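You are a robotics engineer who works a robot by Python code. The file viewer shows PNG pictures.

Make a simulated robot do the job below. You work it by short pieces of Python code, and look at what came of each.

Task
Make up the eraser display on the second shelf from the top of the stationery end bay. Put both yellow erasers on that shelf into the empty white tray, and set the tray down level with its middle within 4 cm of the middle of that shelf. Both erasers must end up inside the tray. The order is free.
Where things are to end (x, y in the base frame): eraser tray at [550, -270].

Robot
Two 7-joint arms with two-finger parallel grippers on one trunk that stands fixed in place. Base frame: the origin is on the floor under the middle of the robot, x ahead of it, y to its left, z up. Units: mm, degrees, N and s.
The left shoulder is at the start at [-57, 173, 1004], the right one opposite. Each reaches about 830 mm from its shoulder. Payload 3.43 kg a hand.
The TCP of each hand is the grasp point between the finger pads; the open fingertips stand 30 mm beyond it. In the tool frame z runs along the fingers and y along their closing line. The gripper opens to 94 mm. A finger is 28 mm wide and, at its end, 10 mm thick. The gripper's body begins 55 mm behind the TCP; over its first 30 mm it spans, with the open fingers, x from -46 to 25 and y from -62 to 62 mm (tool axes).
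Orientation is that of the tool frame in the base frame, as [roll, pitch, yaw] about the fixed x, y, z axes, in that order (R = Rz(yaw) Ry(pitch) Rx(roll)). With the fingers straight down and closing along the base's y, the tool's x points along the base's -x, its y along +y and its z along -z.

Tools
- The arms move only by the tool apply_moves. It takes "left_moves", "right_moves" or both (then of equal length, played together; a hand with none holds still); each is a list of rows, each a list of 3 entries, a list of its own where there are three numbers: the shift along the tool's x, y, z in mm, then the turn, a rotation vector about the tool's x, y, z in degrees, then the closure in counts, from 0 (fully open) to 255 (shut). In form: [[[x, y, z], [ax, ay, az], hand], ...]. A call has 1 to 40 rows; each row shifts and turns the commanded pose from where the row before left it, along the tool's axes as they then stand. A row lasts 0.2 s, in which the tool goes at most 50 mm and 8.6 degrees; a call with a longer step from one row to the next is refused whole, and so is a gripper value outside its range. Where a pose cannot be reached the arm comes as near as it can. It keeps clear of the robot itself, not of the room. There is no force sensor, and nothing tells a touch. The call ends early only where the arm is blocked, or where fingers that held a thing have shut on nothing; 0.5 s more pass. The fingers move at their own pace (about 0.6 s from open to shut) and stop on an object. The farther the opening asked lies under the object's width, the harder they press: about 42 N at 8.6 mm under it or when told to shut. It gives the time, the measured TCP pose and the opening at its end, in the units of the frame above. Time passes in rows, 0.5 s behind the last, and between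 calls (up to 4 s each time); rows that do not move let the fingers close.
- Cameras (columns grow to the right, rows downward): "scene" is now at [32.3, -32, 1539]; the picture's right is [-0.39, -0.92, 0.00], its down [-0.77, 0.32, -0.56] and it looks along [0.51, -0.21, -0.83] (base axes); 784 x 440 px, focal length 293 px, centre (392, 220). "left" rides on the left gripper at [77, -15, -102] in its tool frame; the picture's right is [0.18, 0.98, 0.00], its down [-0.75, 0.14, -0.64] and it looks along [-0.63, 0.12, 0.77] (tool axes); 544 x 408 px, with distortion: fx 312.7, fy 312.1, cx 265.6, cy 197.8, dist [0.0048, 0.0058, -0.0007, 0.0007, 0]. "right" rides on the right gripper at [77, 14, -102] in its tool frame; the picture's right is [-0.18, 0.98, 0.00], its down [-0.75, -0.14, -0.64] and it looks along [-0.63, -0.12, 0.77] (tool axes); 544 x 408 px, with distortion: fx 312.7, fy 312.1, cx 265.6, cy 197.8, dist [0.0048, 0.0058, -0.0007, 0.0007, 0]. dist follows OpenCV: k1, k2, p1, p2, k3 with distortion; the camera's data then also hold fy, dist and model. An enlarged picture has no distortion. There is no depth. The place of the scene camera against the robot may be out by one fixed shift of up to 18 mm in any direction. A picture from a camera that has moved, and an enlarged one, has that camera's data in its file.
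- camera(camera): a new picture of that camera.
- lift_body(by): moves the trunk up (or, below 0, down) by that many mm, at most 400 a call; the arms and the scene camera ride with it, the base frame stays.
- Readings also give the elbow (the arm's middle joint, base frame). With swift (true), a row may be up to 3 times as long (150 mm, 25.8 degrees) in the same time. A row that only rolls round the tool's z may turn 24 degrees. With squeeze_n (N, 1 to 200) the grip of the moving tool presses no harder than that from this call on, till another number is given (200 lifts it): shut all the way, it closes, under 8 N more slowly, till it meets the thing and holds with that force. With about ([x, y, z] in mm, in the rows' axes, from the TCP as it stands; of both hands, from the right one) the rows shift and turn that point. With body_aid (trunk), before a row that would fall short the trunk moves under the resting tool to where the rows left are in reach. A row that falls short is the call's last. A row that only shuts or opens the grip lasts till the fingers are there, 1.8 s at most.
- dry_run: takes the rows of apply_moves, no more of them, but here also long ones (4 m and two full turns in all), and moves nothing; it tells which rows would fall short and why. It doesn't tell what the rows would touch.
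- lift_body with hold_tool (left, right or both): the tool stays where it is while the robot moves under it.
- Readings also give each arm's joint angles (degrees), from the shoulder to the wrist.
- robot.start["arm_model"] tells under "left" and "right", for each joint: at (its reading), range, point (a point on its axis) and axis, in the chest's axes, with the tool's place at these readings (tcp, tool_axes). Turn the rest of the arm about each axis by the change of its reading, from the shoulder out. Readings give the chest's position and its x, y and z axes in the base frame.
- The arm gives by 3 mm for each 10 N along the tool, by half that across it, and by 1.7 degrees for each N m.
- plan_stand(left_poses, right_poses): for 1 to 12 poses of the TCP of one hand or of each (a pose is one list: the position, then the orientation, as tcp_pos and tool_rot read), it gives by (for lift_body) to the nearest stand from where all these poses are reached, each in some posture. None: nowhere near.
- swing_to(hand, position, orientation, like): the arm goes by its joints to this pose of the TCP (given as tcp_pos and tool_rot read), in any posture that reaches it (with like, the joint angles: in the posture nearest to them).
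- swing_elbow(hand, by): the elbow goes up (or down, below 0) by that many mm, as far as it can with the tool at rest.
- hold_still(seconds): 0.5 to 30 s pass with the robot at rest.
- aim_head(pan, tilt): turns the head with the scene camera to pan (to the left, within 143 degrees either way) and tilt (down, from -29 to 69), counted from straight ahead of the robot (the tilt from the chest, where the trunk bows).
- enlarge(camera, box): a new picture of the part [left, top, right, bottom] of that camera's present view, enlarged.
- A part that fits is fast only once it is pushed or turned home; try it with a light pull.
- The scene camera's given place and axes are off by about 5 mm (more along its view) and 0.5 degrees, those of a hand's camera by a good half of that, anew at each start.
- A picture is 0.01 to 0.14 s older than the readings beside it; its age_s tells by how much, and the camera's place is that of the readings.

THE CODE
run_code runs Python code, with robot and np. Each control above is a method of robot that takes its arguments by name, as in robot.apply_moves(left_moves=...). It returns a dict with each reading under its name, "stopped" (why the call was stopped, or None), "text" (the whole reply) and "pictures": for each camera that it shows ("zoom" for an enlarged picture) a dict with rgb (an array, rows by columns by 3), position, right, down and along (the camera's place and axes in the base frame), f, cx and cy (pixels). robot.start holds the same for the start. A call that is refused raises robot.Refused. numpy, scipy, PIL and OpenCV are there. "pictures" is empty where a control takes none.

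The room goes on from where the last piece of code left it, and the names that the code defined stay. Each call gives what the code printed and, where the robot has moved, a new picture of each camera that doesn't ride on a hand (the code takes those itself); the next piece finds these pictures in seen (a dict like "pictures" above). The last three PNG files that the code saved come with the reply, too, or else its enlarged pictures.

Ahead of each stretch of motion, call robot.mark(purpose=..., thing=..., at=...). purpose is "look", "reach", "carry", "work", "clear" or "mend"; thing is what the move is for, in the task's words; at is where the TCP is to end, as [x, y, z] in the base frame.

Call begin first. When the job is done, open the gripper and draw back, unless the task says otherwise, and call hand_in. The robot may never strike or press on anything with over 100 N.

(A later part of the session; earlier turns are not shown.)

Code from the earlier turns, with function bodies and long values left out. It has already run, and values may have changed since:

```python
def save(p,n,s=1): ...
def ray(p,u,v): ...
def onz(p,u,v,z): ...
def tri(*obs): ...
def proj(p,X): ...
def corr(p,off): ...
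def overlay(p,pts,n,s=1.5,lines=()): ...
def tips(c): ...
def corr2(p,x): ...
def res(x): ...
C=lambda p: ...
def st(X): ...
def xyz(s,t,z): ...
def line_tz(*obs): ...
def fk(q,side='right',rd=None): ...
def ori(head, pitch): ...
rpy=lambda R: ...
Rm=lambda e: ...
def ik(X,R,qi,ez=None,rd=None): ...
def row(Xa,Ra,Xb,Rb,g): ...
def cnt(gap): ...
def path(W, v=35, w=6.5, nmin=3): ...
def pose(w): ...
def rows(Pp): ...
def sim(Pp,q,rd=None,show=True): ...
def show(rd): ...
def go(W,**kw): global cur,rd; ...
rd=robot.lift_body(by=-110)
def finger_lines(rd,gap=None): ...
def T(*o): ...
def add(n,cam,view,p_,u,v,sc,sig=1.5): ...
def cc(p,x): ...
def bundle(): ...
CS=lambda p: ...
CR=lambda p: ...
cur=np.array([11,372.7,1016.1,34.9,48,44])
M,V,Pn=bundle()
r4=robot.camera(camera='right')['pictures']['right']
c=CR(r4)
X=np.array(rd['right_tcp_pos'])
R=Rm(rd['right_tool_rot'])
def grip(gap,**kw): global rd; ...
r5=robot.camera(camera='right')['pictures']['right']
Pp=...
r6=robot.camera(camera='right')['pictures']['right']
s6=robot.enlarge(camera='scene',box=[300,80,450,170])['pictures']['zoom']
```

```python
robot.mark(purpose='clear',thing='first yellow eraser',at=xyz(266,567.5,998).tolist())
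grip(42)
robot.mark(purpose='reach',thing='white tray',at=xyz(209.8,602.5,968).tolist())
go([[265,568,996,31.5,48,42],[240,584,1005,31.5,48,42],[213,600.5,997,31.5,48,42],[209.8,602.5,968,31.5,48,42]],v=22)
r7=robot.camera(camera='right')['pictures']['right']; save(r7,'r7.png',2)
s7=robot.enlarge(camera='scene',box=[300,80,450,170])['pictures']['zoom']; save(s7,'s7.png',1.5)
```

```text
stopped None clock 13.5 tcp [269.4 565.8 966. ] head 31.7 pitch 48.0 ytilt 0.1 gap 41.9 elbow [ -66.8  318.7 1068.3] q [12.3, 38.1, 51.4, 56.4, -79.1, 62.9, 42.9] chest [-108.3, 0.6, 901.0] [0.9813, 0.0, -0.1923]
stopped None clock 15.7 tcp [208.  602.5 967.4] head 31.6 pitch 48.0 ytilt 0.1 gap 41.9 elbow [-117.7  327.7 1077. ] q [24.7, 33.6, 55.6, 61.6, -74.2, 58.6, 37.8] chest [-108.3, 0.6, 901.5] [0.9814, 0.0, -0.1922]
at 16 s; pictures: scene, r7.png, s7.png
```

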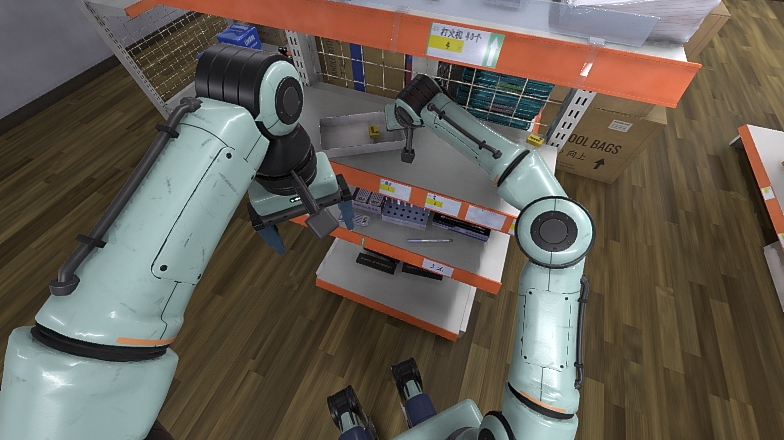

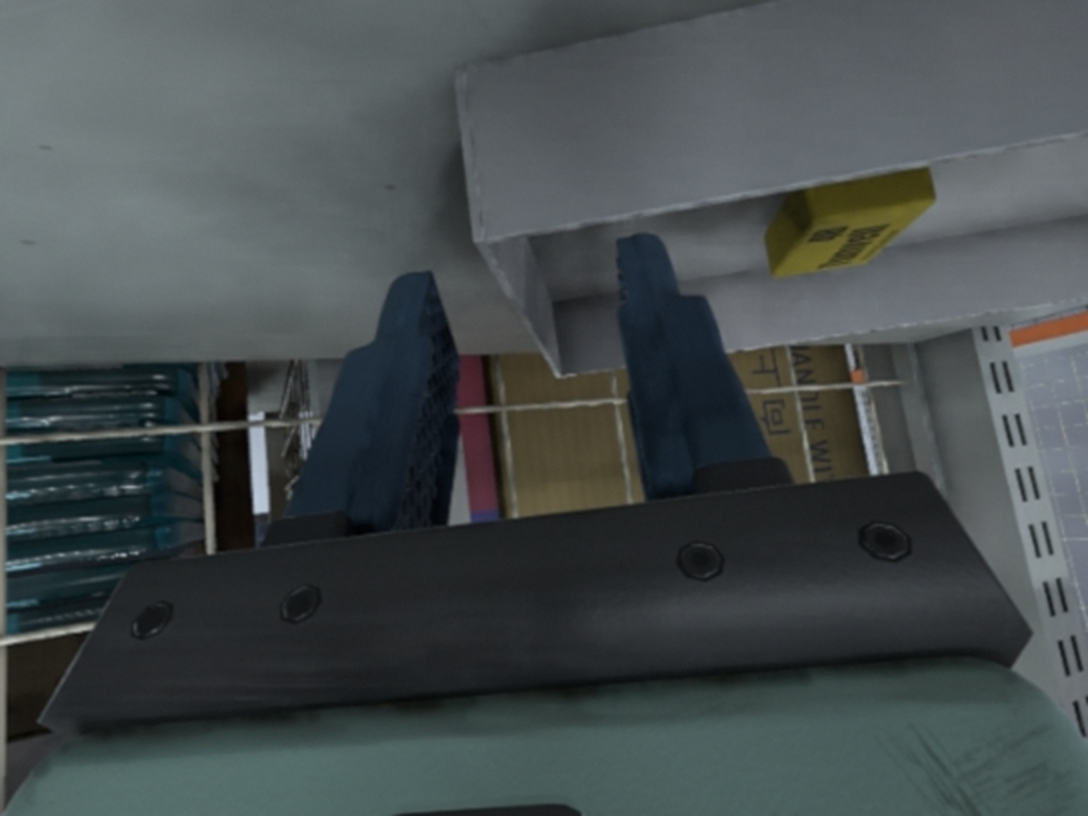

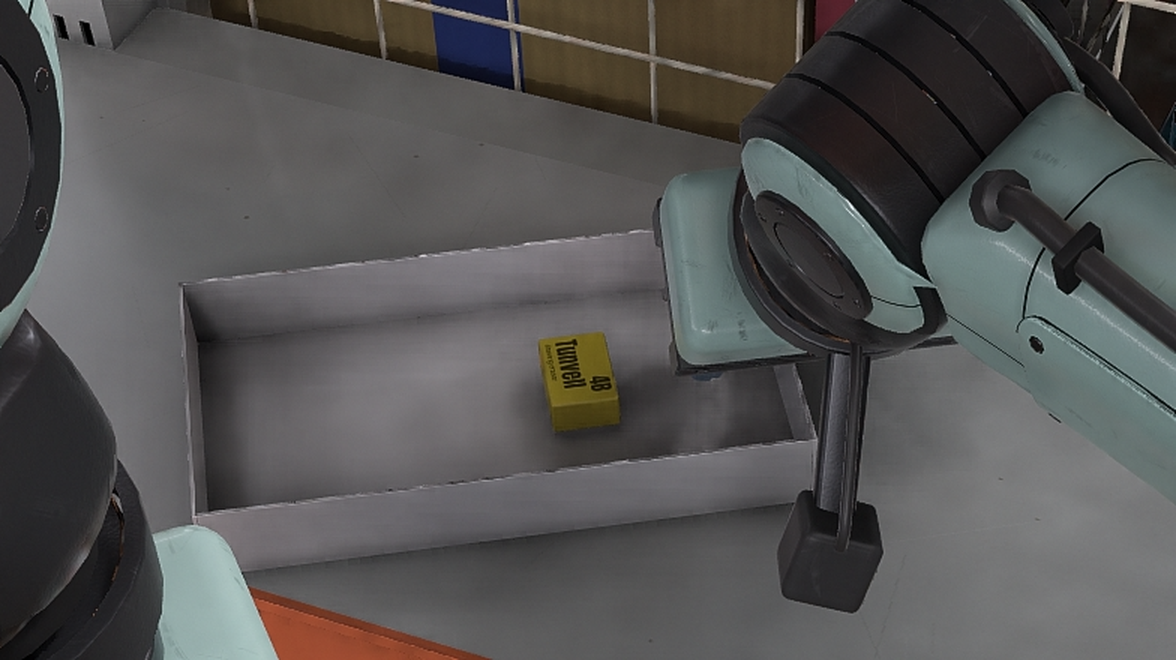

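```python
grip(0,squeeze_n=35)
r8=robot.camera(camera='right')['pictures']['right']; save(r8,'r8.png',2)
W=[[203,602,982,30,48,0],[155,589,987,17,48,0],[104,575.5,982,3.5,48,0],[98.4,574.3,968,2.5,48,0]]
Pp=path([cur]+W,v=20,w=4.5)
sim(Pp,np.array(rd['right_joint angles']),rd);print(robot.dry_run(right_moves=rows(Pp))['text'])
```

```text
stopped None clock 17.4 tcp [208.1 602.5 967.9] head 31.6 pitch 48.0 ytilt 0.1 gap 1.9 elbow [-117.7  327.7 1077. ] q [24.6, 33.6, 55.6, 61.5, -74.2, 58.5, 37.8] chest [-108.4, 0.6, 901.5] [0.9814, 0.0, -0.1921]
[207.4 602.4 975.   31.   48.    0. ] q [ 24.  34.  56.  60. -74.  60.  37.] e0.0 el [-113.  326. 1079.] wr [ 137.  485. 1127.] body tmax 632 tip tmax 634 zmax 1080
[201.3 601.8 982.5  29.6  48.    0. ] q [ 24.  33.  55.  60. -74.  61.  38.] e0.0 el [-115.  323. 1084.] wr [ 134.  483. 1135.] body tmax 630 tip tmax 633 zmax 1088
[187.6 598.6 985.2  26.   48.    0. ] q [ 25.  30.  55.  63. -74.  61.  43.] e0.0 el [-124.  318. 1093.] wr [ 127.  475. 1138.] body tmax 623 tip tmax 630 zmax 1090
[170.9 593.6 986.6  21.4  48.    0. ] q [ 27.  27.  54.  67. -75.  62.  49.] e0.0 el [-133.  311. 1104.] wr [ 121.  466. 1139.] body tmax 614 tip tmax 626 zmax 1092
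[154.2 588.8 987.   16.8  48.    0. ] q [ 28.  24.  53.  71. -75.  62.  55.] e0.0 el [-141.  303. 1114.] wr [ 115.  458. 1139.] body tmax 604 tip tmax 621 zmax 1092
[137.  584.1 986.5  12.1  48.    0. ] q [ 29.  22.  52.  74. -75.  63.  61.] e0.0 el [-148.  296. 1123.] wr [ 108.  450. 1139.] body tmax 595 tip tmax 616 zmax 1092
[119.5 579.4 985.1   7.3  48.    0. ] q [ 30.  19.  51.  77. -75.  64.  66.] e0.0 el [-154.  288. 1131.] wr [ 102.  443. 1138.] body tmax 585 tip tmax 611 zmax 1090
[105.8 575.9 982.6   3.9  48.    0. ] q [ 31.  18.  50.  80. -75.  65.  70.] e0.0 el [-159.  282. 1137.] wr [  97.  439. 1135.] body tmax 577 tip tmax 607 zmax 1088
[100.3 574.7 975.2   2.8  48.    0. ] q [ 32.  17.  50.  82. -75.  64.  72.] e0.0 el [-161.  281. 1139.] wr [  94.  438. 1128.] body tmax 575 tip tmax 606 zmax 1080
[ 98.4 574.3 968.    2.5  48.    0. ] q [ 32.  17.  49.  83. -76.  63.  73.] e0.0 el [-163.  281. 1139.] wr [  92.  437. 1120.] body tmax 574 tip tmax 605 zmax 1073
every row is in reach
at 17 s; pictures: scene, r8.png
```

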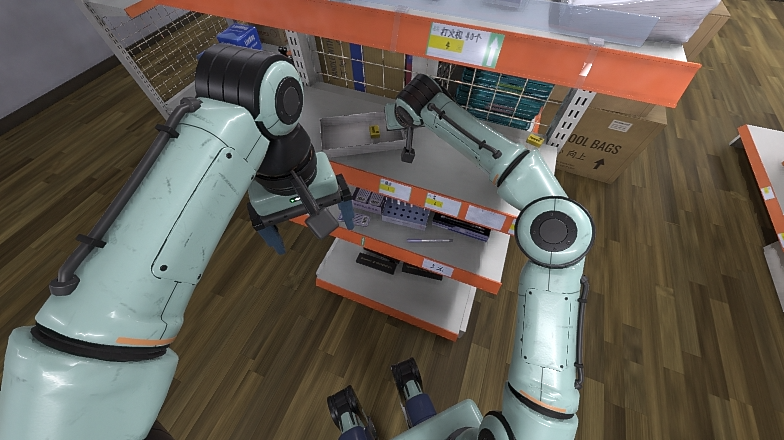

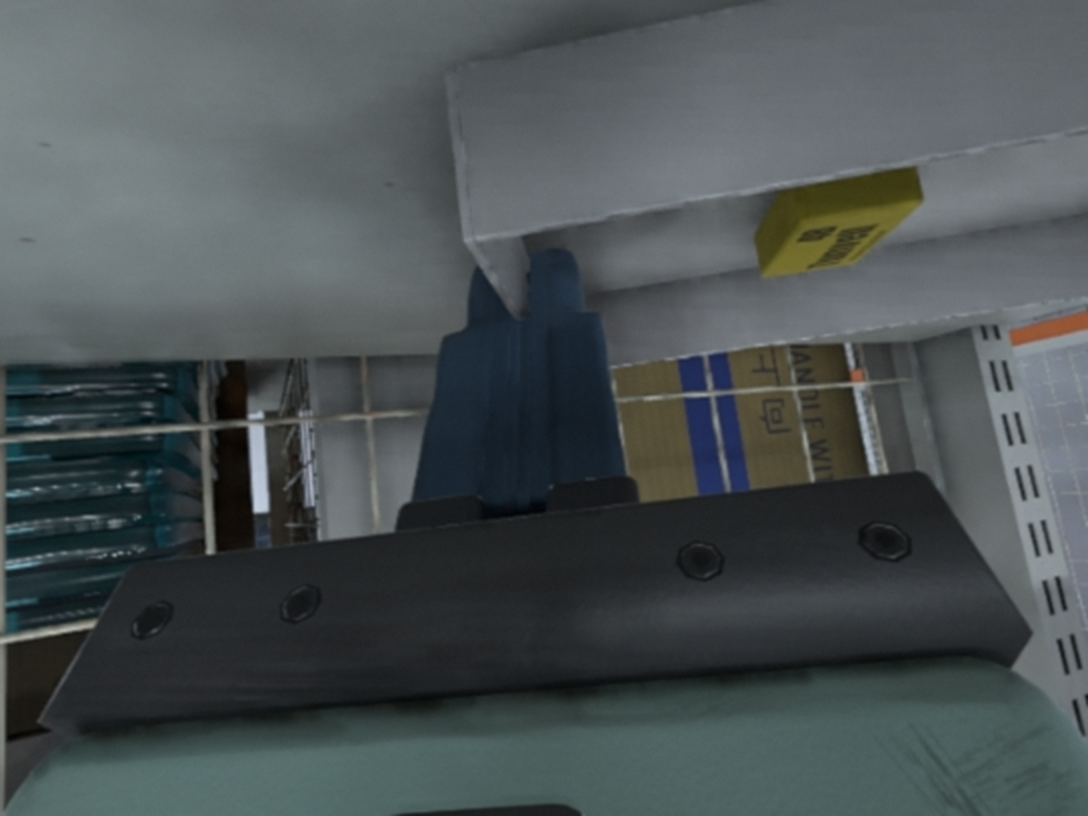

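```python
robot.mark(purpose='carry',thing='white tray',at=xyz(98.4,574.3,968).tolist())
go(W,v=20,w=4.5)
r9=robot.camera(camera='right')['pictures']['right']; save(r9,'r9.png',2)
s9=robot.enlarge(camera='scene',box=[330,90,480,180])['pictures']['zoom']
def rect(sc,tc,h,zz):
    u=np.array([np.cos(np.radians(h)),-np.sin(np.radians(h))]);f=np.array([-u[1],u[0]])
    c=[xyz(*(np.array([sc,tc])+a*100*u+b*57.5*f),zz) for a,b in[(-1,-1),(1,-1),(1,1),(-1,1)]];return list(zip(c,c[1:]+c[:1]))
overlay(CS(s9),[[550,-270,933]],'s9.png',1.5,rect(198,580,2.5,956))
s9b=robot.enlarge(camera='scene',box=[505,118,575,158])['pictures']['zoom']; save(s9b,'s9b.png',1.5)
```

```text
stopped None clock 19.9 tcp [ 98.4 574.  967.9] head 2.6 pitch 47.9 ytilt -0.0 gap 1.9 elbow [-163.1  279.3 1135.1] q [32.8, 17.1, 50.0, 83.5, -76.1, 63.5, 73.2] chest [-108.4, 0.6, 901.4] [0.9814, 0.0, -0.1922]
at 20 s; pictures: scene, r9.png, s9.png, s9b.png
```

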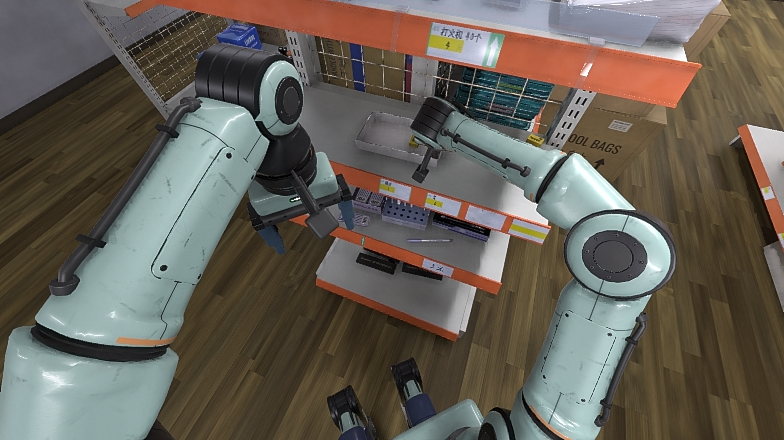

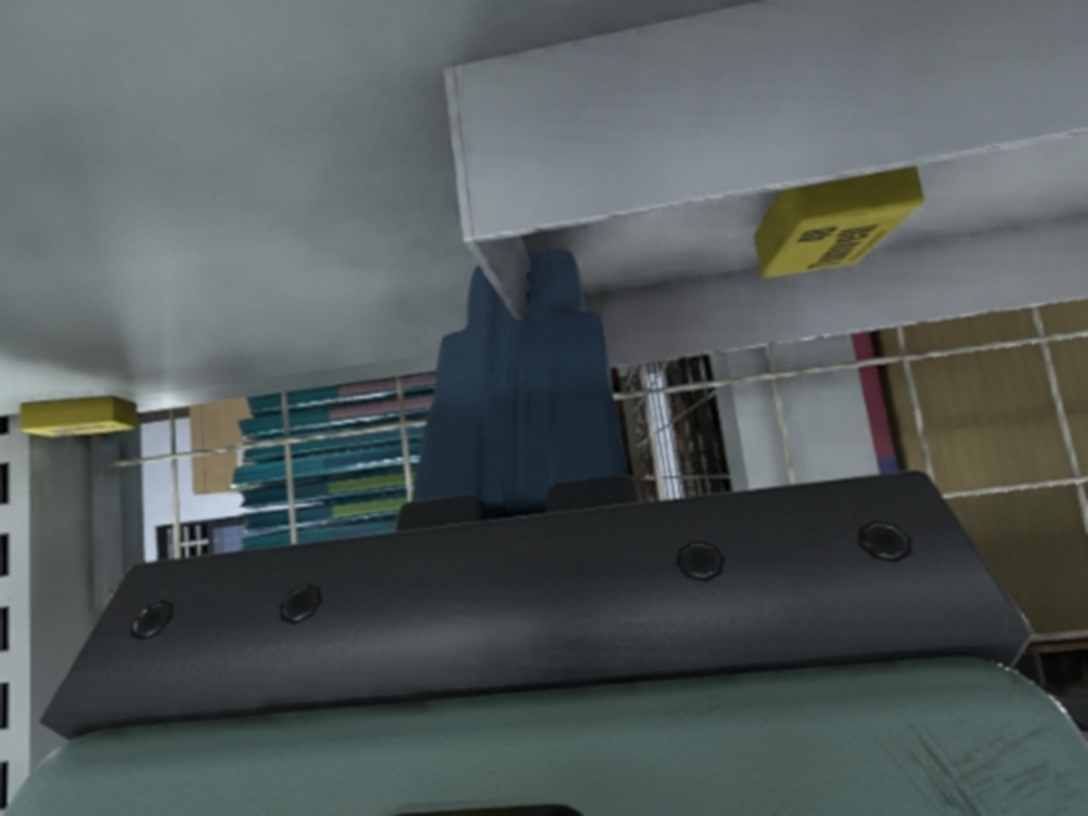

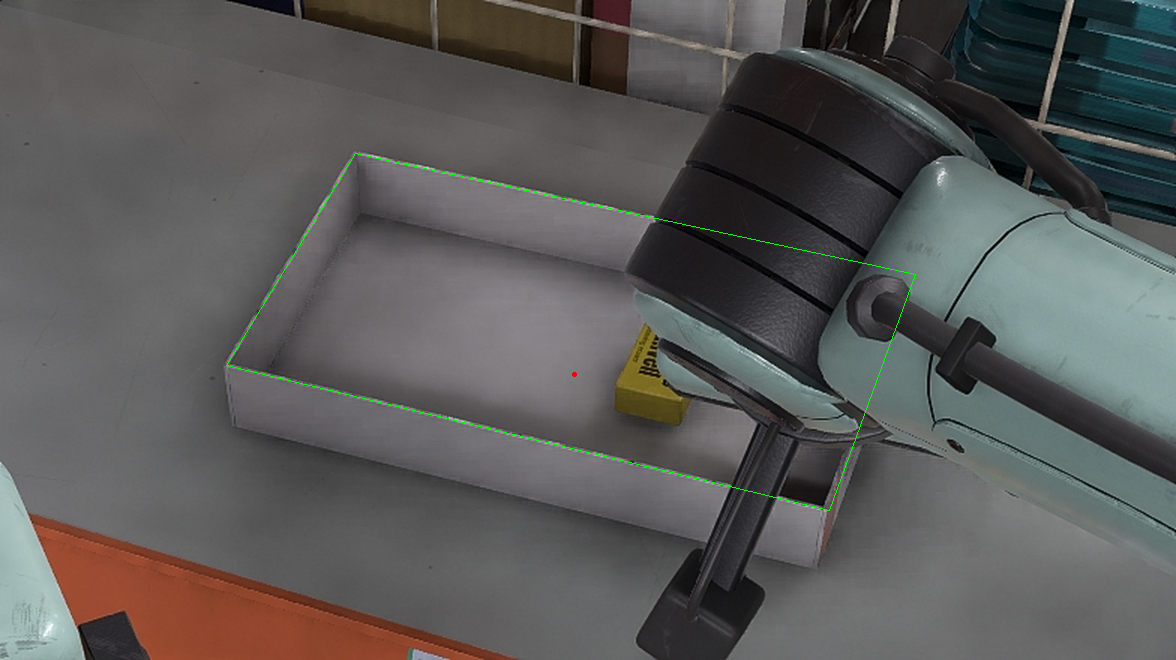

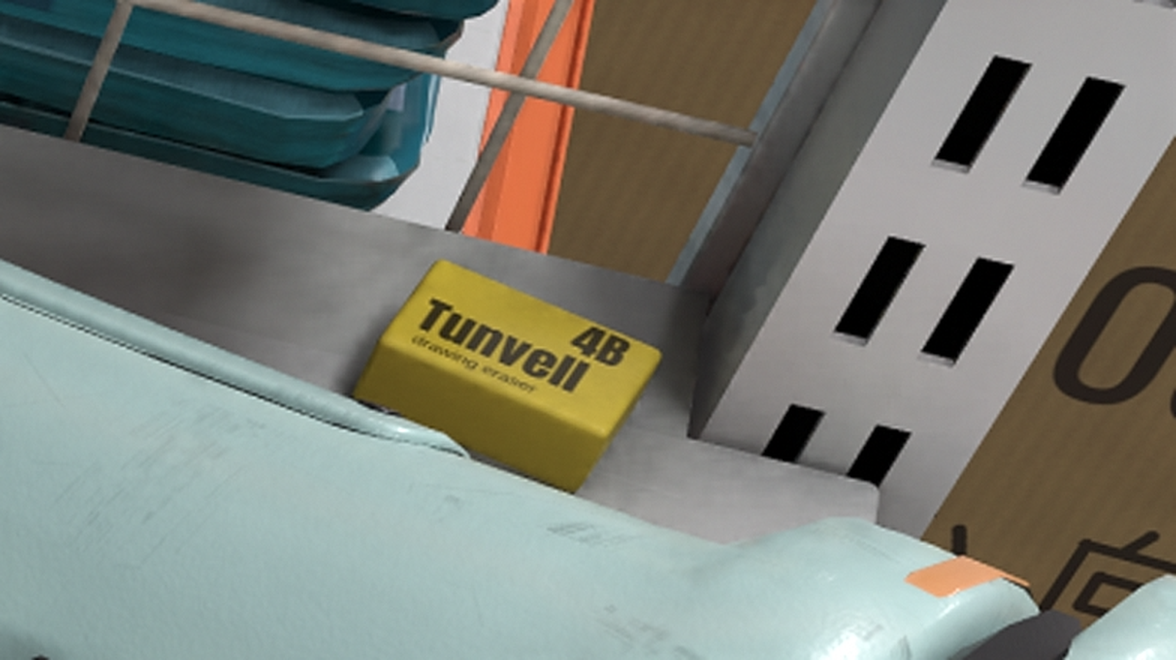

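```python
robot.mark(purpose='clear',thing='white tray',at=xyz(96,574.5,998).tolist())
grip(40)
robot.mark(purpose='reach',thing='second yellow eraser',at=xyz(-97.4,674.1,964.3).tolist())
go([[96,574.5,997,2.5,48,40],[55,583,1005,-2,48,46],[-40,615,993,-11,48,50],[-89.8,646,972,-15,48,50]],v=28)
r10=robot.camera(camera='right')['pictures']['right']; save(r10,'r10.png',2)
r10a=robot.enlarge(camera='right',box=[170,90,350,225])['pictures']['zoom']; save(r10a,'r10a.png',2)
overlay(CR(r10a),[Pn[n] for n in('e2_bfr','e2_bfl','e2_tbl','e2_tbr','post','slot1','slot2','sh_br')],'r10o.png',2,finger_lines(rd))
```

```text
stopped None clock 20.5 tcp [ 99.8 574.2 966.3] head 2.6 pitch 48.0 ytilt -0.1 gap 39.8 elbow [-163.1  279.3 1135.1] q [32.8, 17.1, 50.0, 83.6, -76.1, 63.4, 73.3] chest [-108.3, 0.6, 901.3] [0.9814, 0.0, -0.1922]
stopped None clock 23.3 tcp [-89.  646.4 972.1] head -14.8 pitch 47.9 ytilt 0.3 gap 49.1 elbow [-201.5  253.2 1160.8] q [50.5, 8.0, 38.2, 81.5, -60.1, 51.9, 64.2] chest [-108.4, 0.6, 901.4] [0.9814, 0.0, -0.1922]
at 23 s; pictures: scene, r10.png, r10a.png, r10o.png
```

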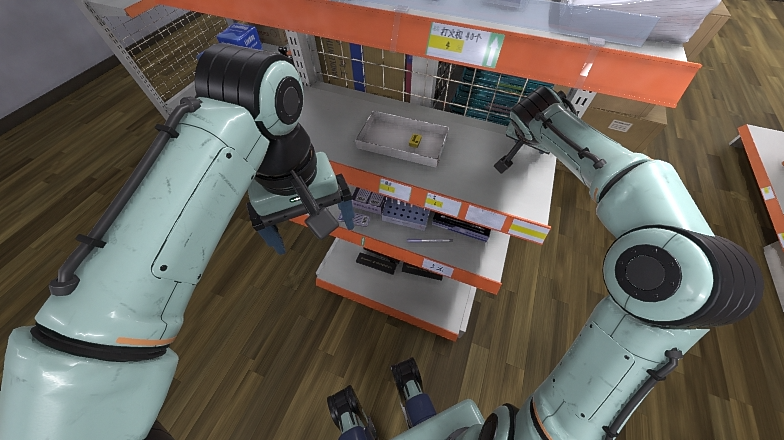

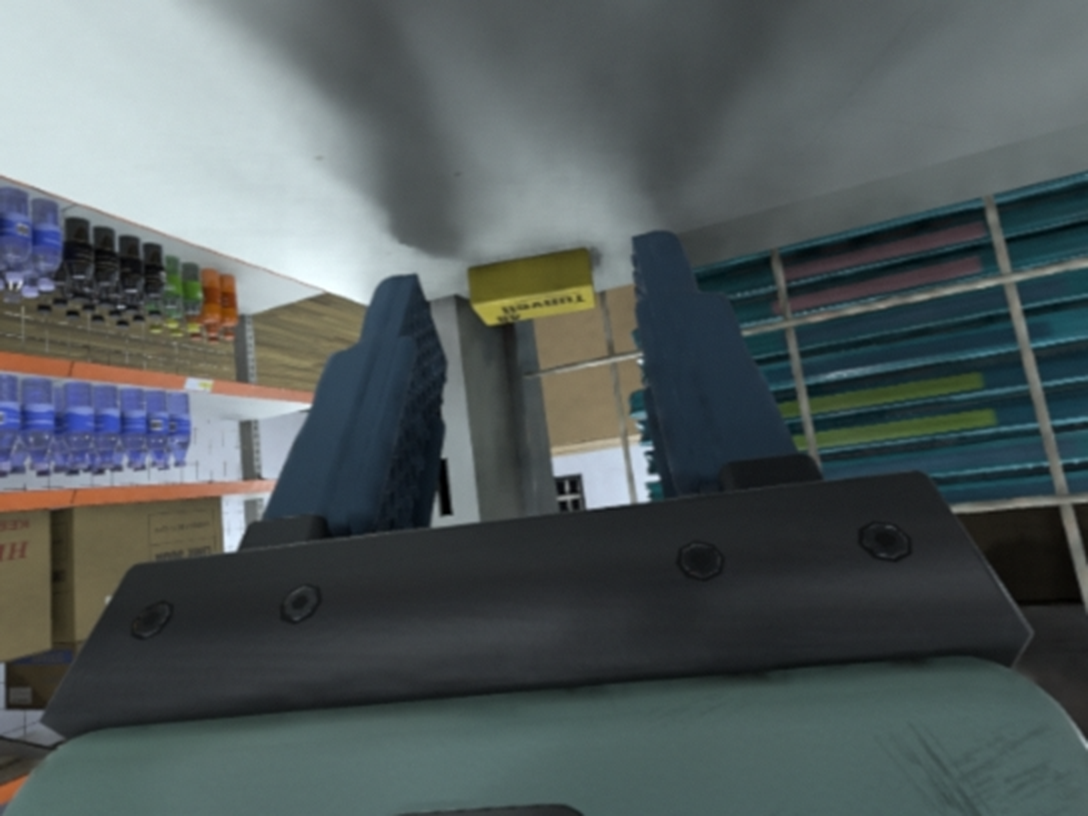

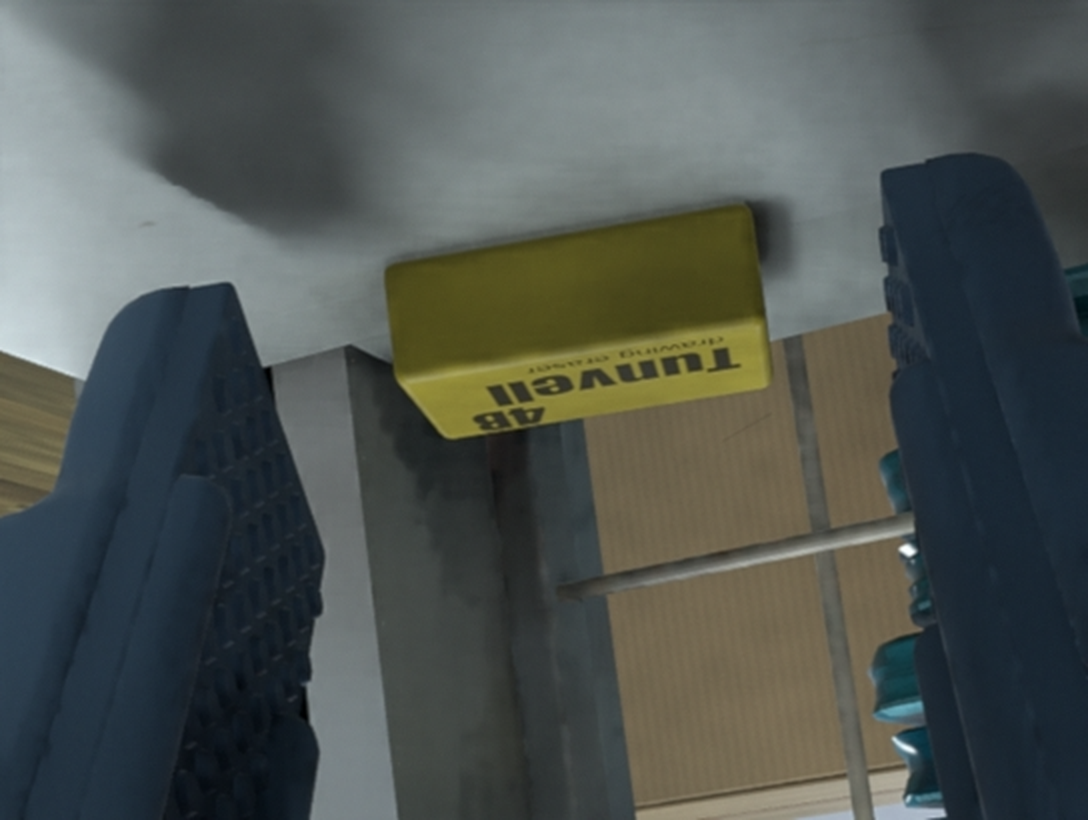

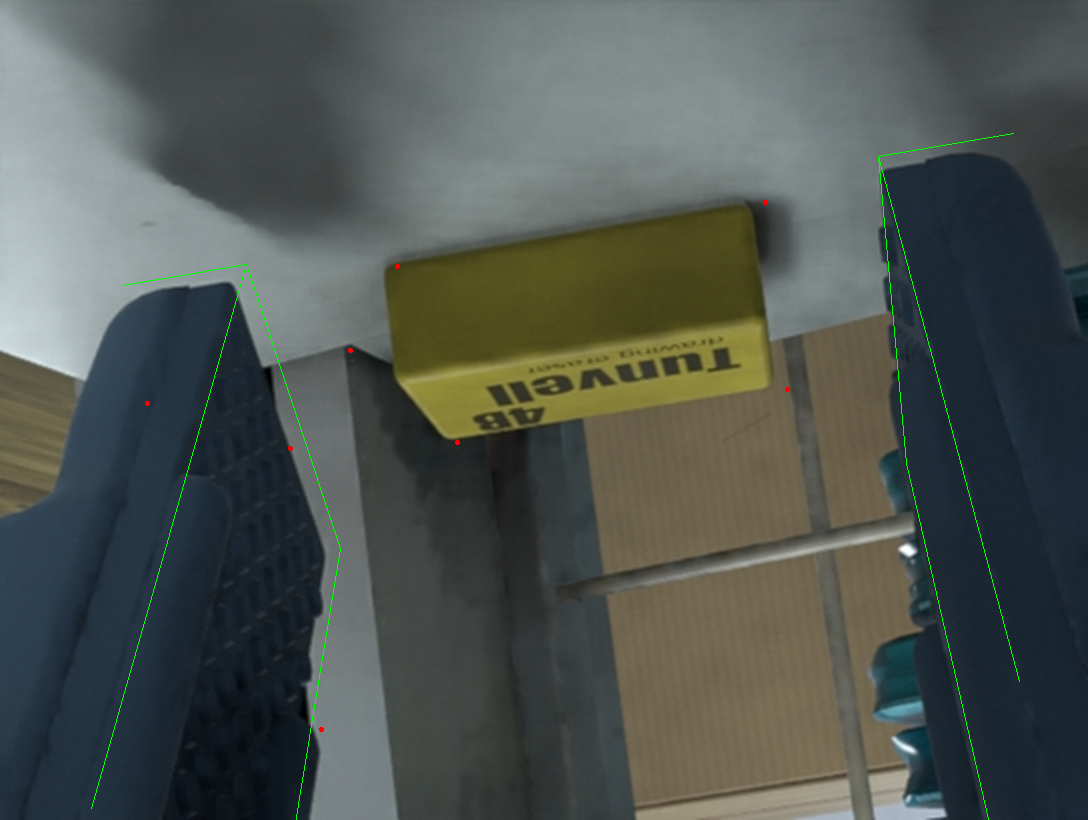

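```python
go([[-95,661,967,-15,48,50],[-99.2,675,963.8,-15,48,50]],v=10)
r11=robot.enlarge(camera='right',box=[170,90,350,225])['pictures']['zoom']; save(r11,'r11.png',2)
```

```text
stopped None clock 25.1 tcp [-100.3  675.4  963.3] head -14.9 pitch 48.0 ytilt 0.2 gap 49.1 elbow [-205.1  278.4 1139.4] q [53.5, 14.0, 42.4, 74.9, -63.0, 53.4, 61.7] chest [-107.4, 0.4, 901.7] [0.9814, 0.0, -0.1921]
at 25 s; pictures: scene, r11.png
```

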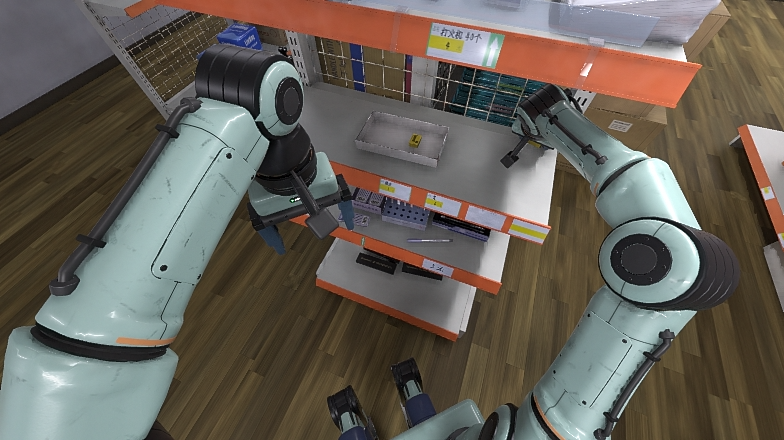

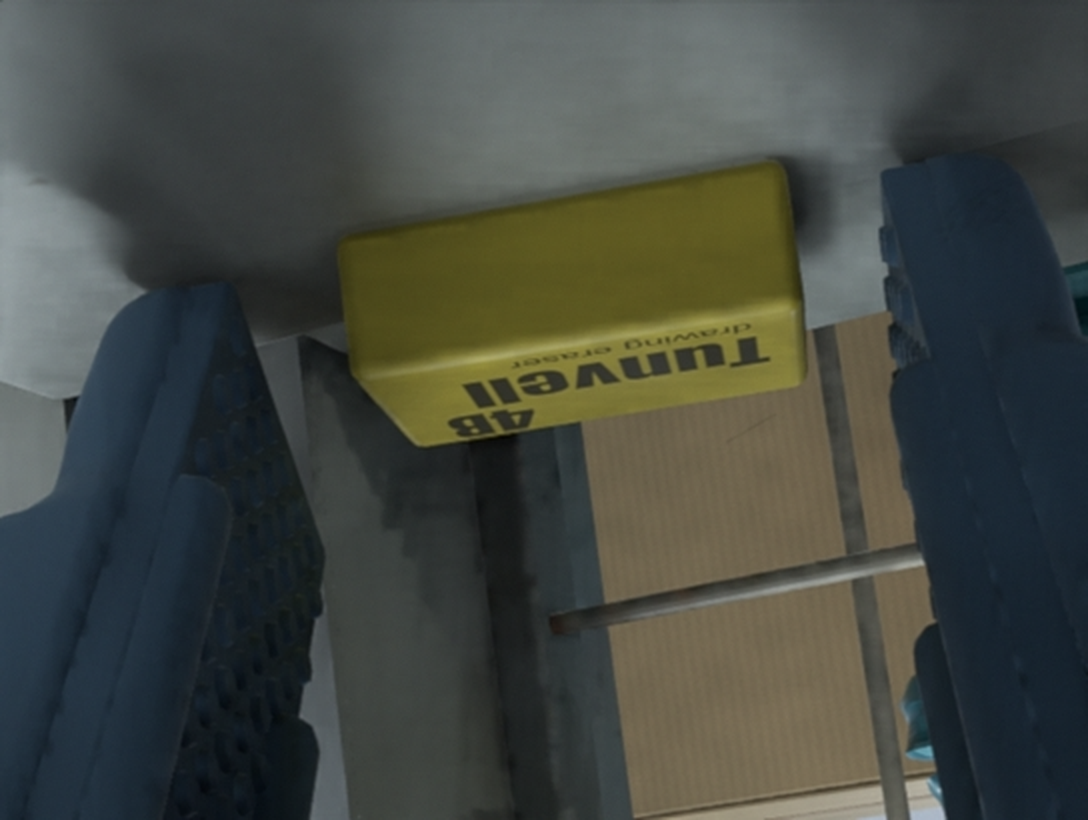

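```python
grip(0,squeeze_n=25)
r12=robot.enlarge(camera='right',box=[170,90,350,225])['pictures']['zoom']; save(r12,'r12.png',2)
s12=robot.enlarge(camera='scene',box=[340,100,470,175])['pictures']['zoom']
overlay(CS(s12),[[550,-270,933]],'s12.png',1.5,rect(198,580,2.5,956))
W=[[-88,655,980,-14,48,0],[-20,618,1002,-8,48,0],[90,585,1007,-1,48,0],[190,567,1002,2.5,48,0],[213,564,988,2.5,48,0],[215,564,966.5,2.5,48,0]]
Pp=path([cur]+W,v=28)
sim(Pp,np.array(rd['right_joint angles']),rd);print(robot.dry_run(right_moves=rows(Pp))['text'])
```

```text
stopped None clock 26.0 tcp [-100.3  675.6  963.3] head -14.7 pitch 47.9 ytilt 0.2 gap 34.0 elbow [-205.1  278.4 1139.4] q [53.5, 14.0, 42.4, 74.9, -63.0, 53.4, 61.7] chest [-107.4, 0.4, 901.7] [0.9814, 0.0, -0.1921]
[-96.3 668.1 969.6 -14.7  48.    0. ] q [ 54.  13.  43.  76. -62.  54.  62.] e0.0 el [-205.  273. 1145.] wr [ -61.  535. 1122.] body tmax 681 tip tmax 700 zmax 1075
[-88.7 655.8 979.4 -14.1  48.    0. ] q [ 54.  10.  43.  78. -61.  54.  62.] e0.0 el [-203.  263. 1153.] wr [ -55.  523. 1132.] body tmax 668 tip tmax 688 zmax 1085
[-70.8 641.4 989.4 -12.4  48.    0. ] q [ 53.   8.  44.  80. -60.  55.  62.] e0.0 el [-200.  254. 1160.] wr [ -41.  507. 1142.] body tmax 652 tip tmax 673 zmax 1095
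[-46.8 629.1 997.3 -10.2  48.    0. ] q [ 51.   8.  46.  80. -61.  56.  62.] e0.0 el [-196.  250. 1163.] wr [ -22.  494. 1150.] body tmax 638 tip tmax 661 zmax 1102
[ -21.5  618.6 1001.9   -8.1   48.     0. ] q [ 48.   8.  47.  80. -63.  58.  64.] e0.0 el [-192.  251. 1163.] wr [  -2.  483. 1154.] body tmax 625 tip tmax 650 zmax 1107
[   2.9  609.4 1003.8   -6.3   48.     0. ] q [ 45.   9.  48.  80. -65.  61.  65.] e0.0 el [-188.  255. 1160.] wr [  18.  473. 1156.] body tmax 614 tip tmax 641 zmax 1109
[  28.3  601.2 1005.4   -4.5   48.     0. ] q [ 41.  11.  49.  79. -68.  63.  66.] e0.0 el [-181.  262. 1156.] wr [  39.  464. 1158.] body tmax 603 tip tmax 632 zmax 1110
[  54.3  593.7 1006.4   -2.9   48.     0. ] q [ 37.  14.  50.  78. -70.  66.  68.] e0.0 el [-173.  270. 1149.] wr [  61.  457. 1159.] body tmax 594 tip tmax 625 zmax 1112
[  80.4  587.2 1007.    -1.5   48.     0. ] q [ 32.  17.  50.  76. -73.  69.  69.] e0.0 el [-161.  279. 1141.] wr [  84.  450. 1159.] body tmax 586 tip tmax 618 zmax 1112
[ 106.6  581.4 1006.9   -0.2   48.     0. ] q [ 27.  20.  50.  73. -76.  72.  69.] e0.0 el [-147.  288. 1132.] wr [ 107.  444. 1159.] body tmax 579 tip tmax 612 zmax 1112
[ 133.6  576.2 1006.2    1.    48.     0. ] q [ 22.  23.  49.  70. -79.  75.  69.] e0.0 el [-129.  295. 1122.] wr [ 131.  439. 1159.] body tmax 575 tip tmax 607 zmax 1111
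[ 160.3  571.6 1004.7    2.    48.     0. ] q [ 17.  27.  49.  65. -82.  77.  69.] e0.0 el [-108.  300. 1111.] wr [ 155.  435. 1157.] body tmax 571 tip tmax 602 zmax 1110
[ 185.7  567.6 1002.5    2.5   48.     0. ] q [ 12.  31.  48.  60. -84.  79.  68.] e0.0 el [ -86.  303. 1099.] wr [ 180.  431. 1155.] body tmax 568 tip tmax 599 zmax 1108
[211.  564.2 991.5   2.5  48.    0. ] q [  7.  35.  46.  56. -87.  81.  69.] e0.0 el [ -62.  304. 1086.] wr [ 205.  427. 1144.] body tmax 564 tip tmax 595 zmax 1097
[214.6 564.  976.7   2.5  48.    0. ] q [  8.  36.  46.  58. -87.  79.  71.] e0.0 el [ -62.  306. 1082.] wr [ 209.  427. 1129.] body tmax 564 tip tmax 595 zmax 1082
[215.  564.  966.5   2.5  48.    0. ] q [  9.  36.  46.  60. -87.  78.  72.] e0.0 el [ -64.  309. 1080.] wr [ 209.  427. 1119.] body tmax 564 tip tmax 595 zmax 1072
every row is in reach
at 26 s; pictures: scene, r12.png, s12.png
```

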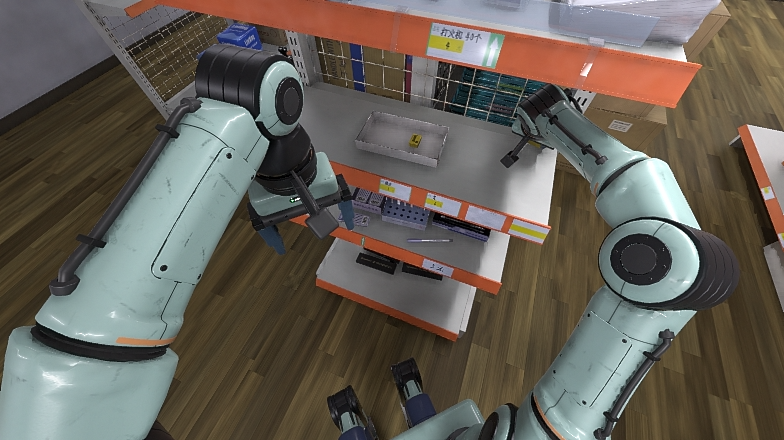

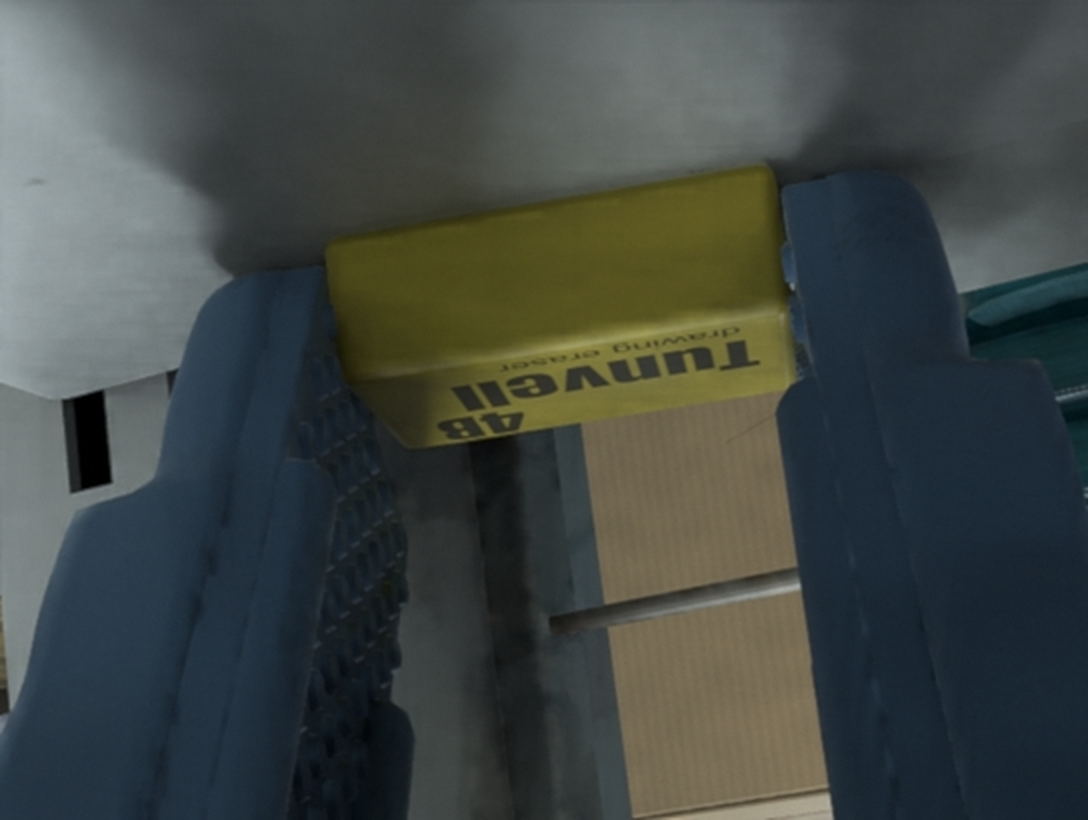

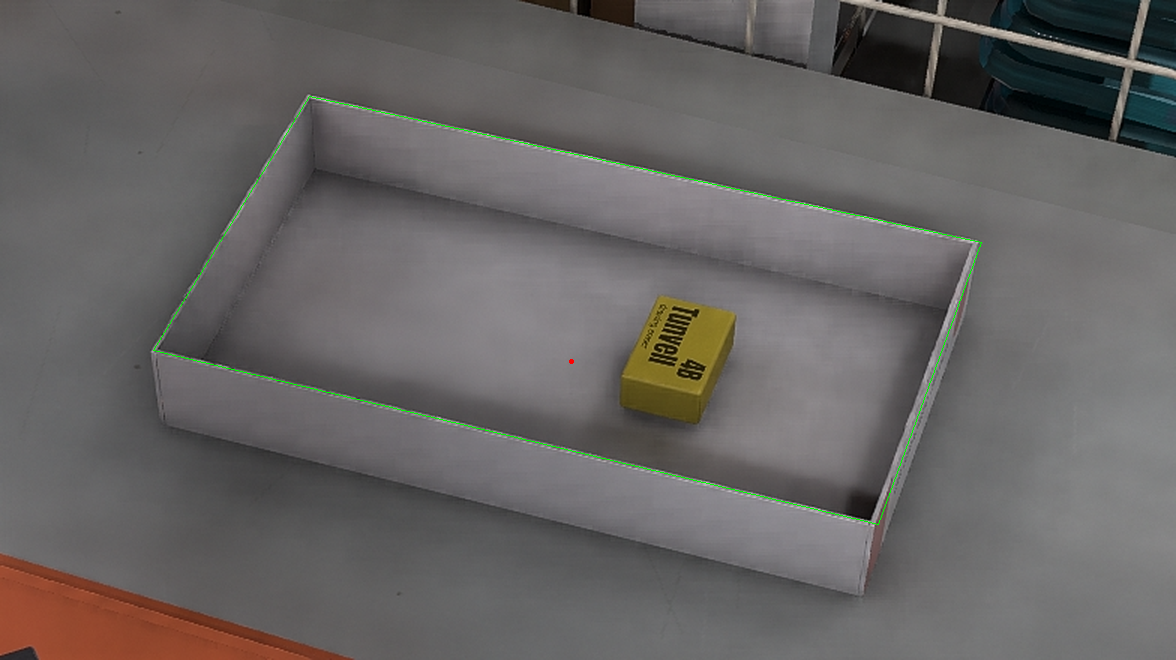

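```python
robot.mark(purpose='carry',thing='second yellow eraser',at=xyz(224,561,965).tolist())
W=[[-88,655,980,-14,48,0],[-20,618,1002,-8,48,0],[90,585,1007,-1,48,0],[198,564,1002,2.5,48,0],[222,561,988,2.5,48,0],[224,561,965,2.5,48,0]]
go(W,v=28)
r13=robot.camera(camera='right')['pictures']['right']; save(r13,'r13.png',2)
s13=robot.enlarge(camera='scene',box=[340,100,470,175])['pictures']['zoom']
overlay(CS(s13),[[550,-270,933]],'s13.png',1.5,rect(198,580,2.5,956))
```

```text
stopped None clock 29.6 tcp [223.7 559.3 966.4] head 2.7 pitch 47.7 ytilt 0.1 gap 34.0 elbow [ -54.1  309.9 1073.5] q [7.6, 37.4, 47.0, 58.5, -89.3, 79.6, 72.5] chest [-107.8, 0.4, 901.6] [0.9815, 0.0, -0.1917]
at 30 s; pictures: scene, r13.png, s13.png
```

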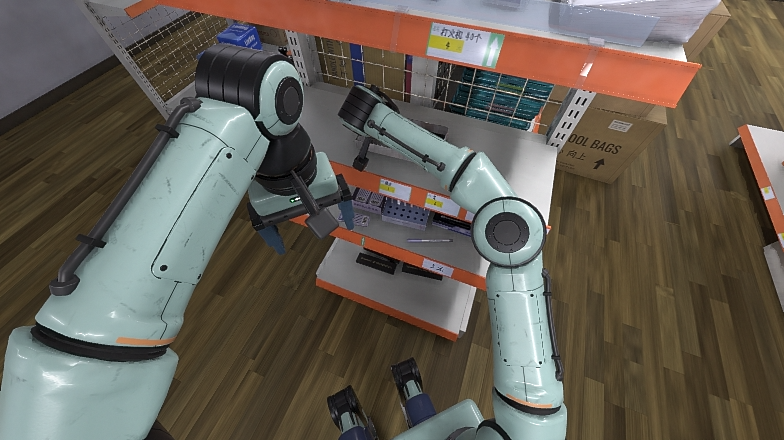

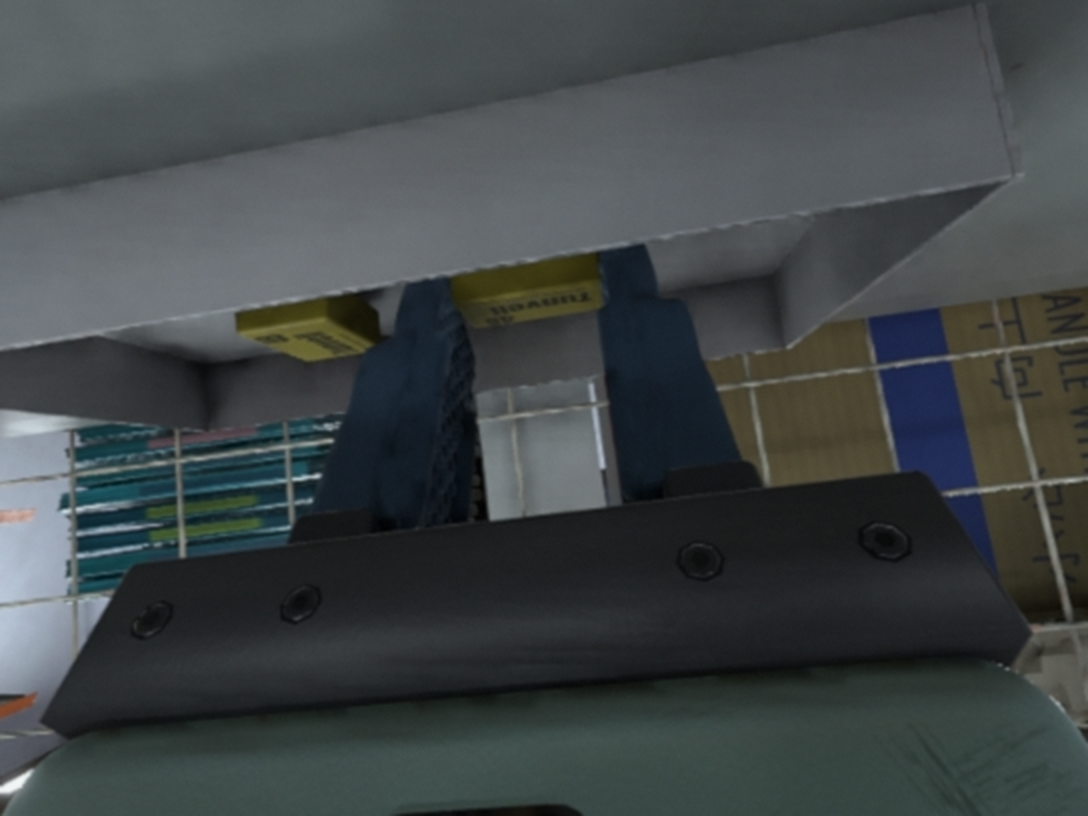

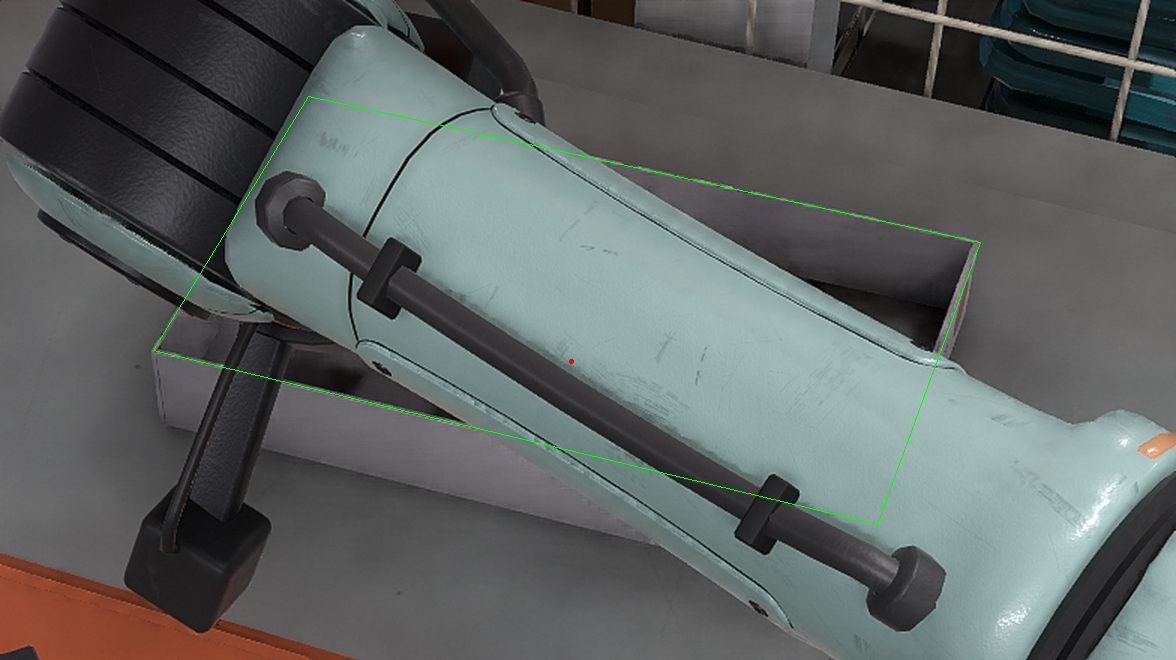

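```python
robot.mark(purpose='clear',thing='second yellow eraser',at=xyz(50,410,1015).tolist())
grip(49)
W=[[221,555,996,2.5,48,49],[180,520,1008,7,48,70],[50,410,1015,22,48,94]]
print(robot.dry_run(right_moves=rows(path([cur]+W,v=32)))['text'])
go(W,v=32)
s14=robot.enlarge(camera='scene',box=[340,100,470,175])['pictures']['zoom']
overlay(CS(s14),[[550,-270,933]],'s14.png',1.5,rect(198,580,2.5,956))
r14=robot.camera(camera='right')['pictures']['right']; save(r14,'r14.png',2)
```

```text
stopped None clock 30.2 tcp [223.3 559.2 965.8] head 2.7 pitch 48.0 ytilt 0.1 gap 49.2 elbow [ -57.6  308.8 1076.4] q [7.6, 37.6, 47.1, 58.5, -89.2, 79.7, 72.4] chest [-107.6, 0.5, 901.6] [0.9814, 0.0, -0.1919]
every row is in reach
stopped None clock 32.9 tcp [  48.8  411.3 1011.7] head 22.2 pitch 47.8 ytilt -0.1 gap 92.9 elbow [-223.5   84.8 1216.5] q [27.7, -23.2, 33.3, 116.6, -38.0, 38.2, 44.7] chest [-107.5, 0.4, 901.5] [0.9814, 0.0, -0.1921]
at 33 s; pictures: scene, s14.png, r14.png
```

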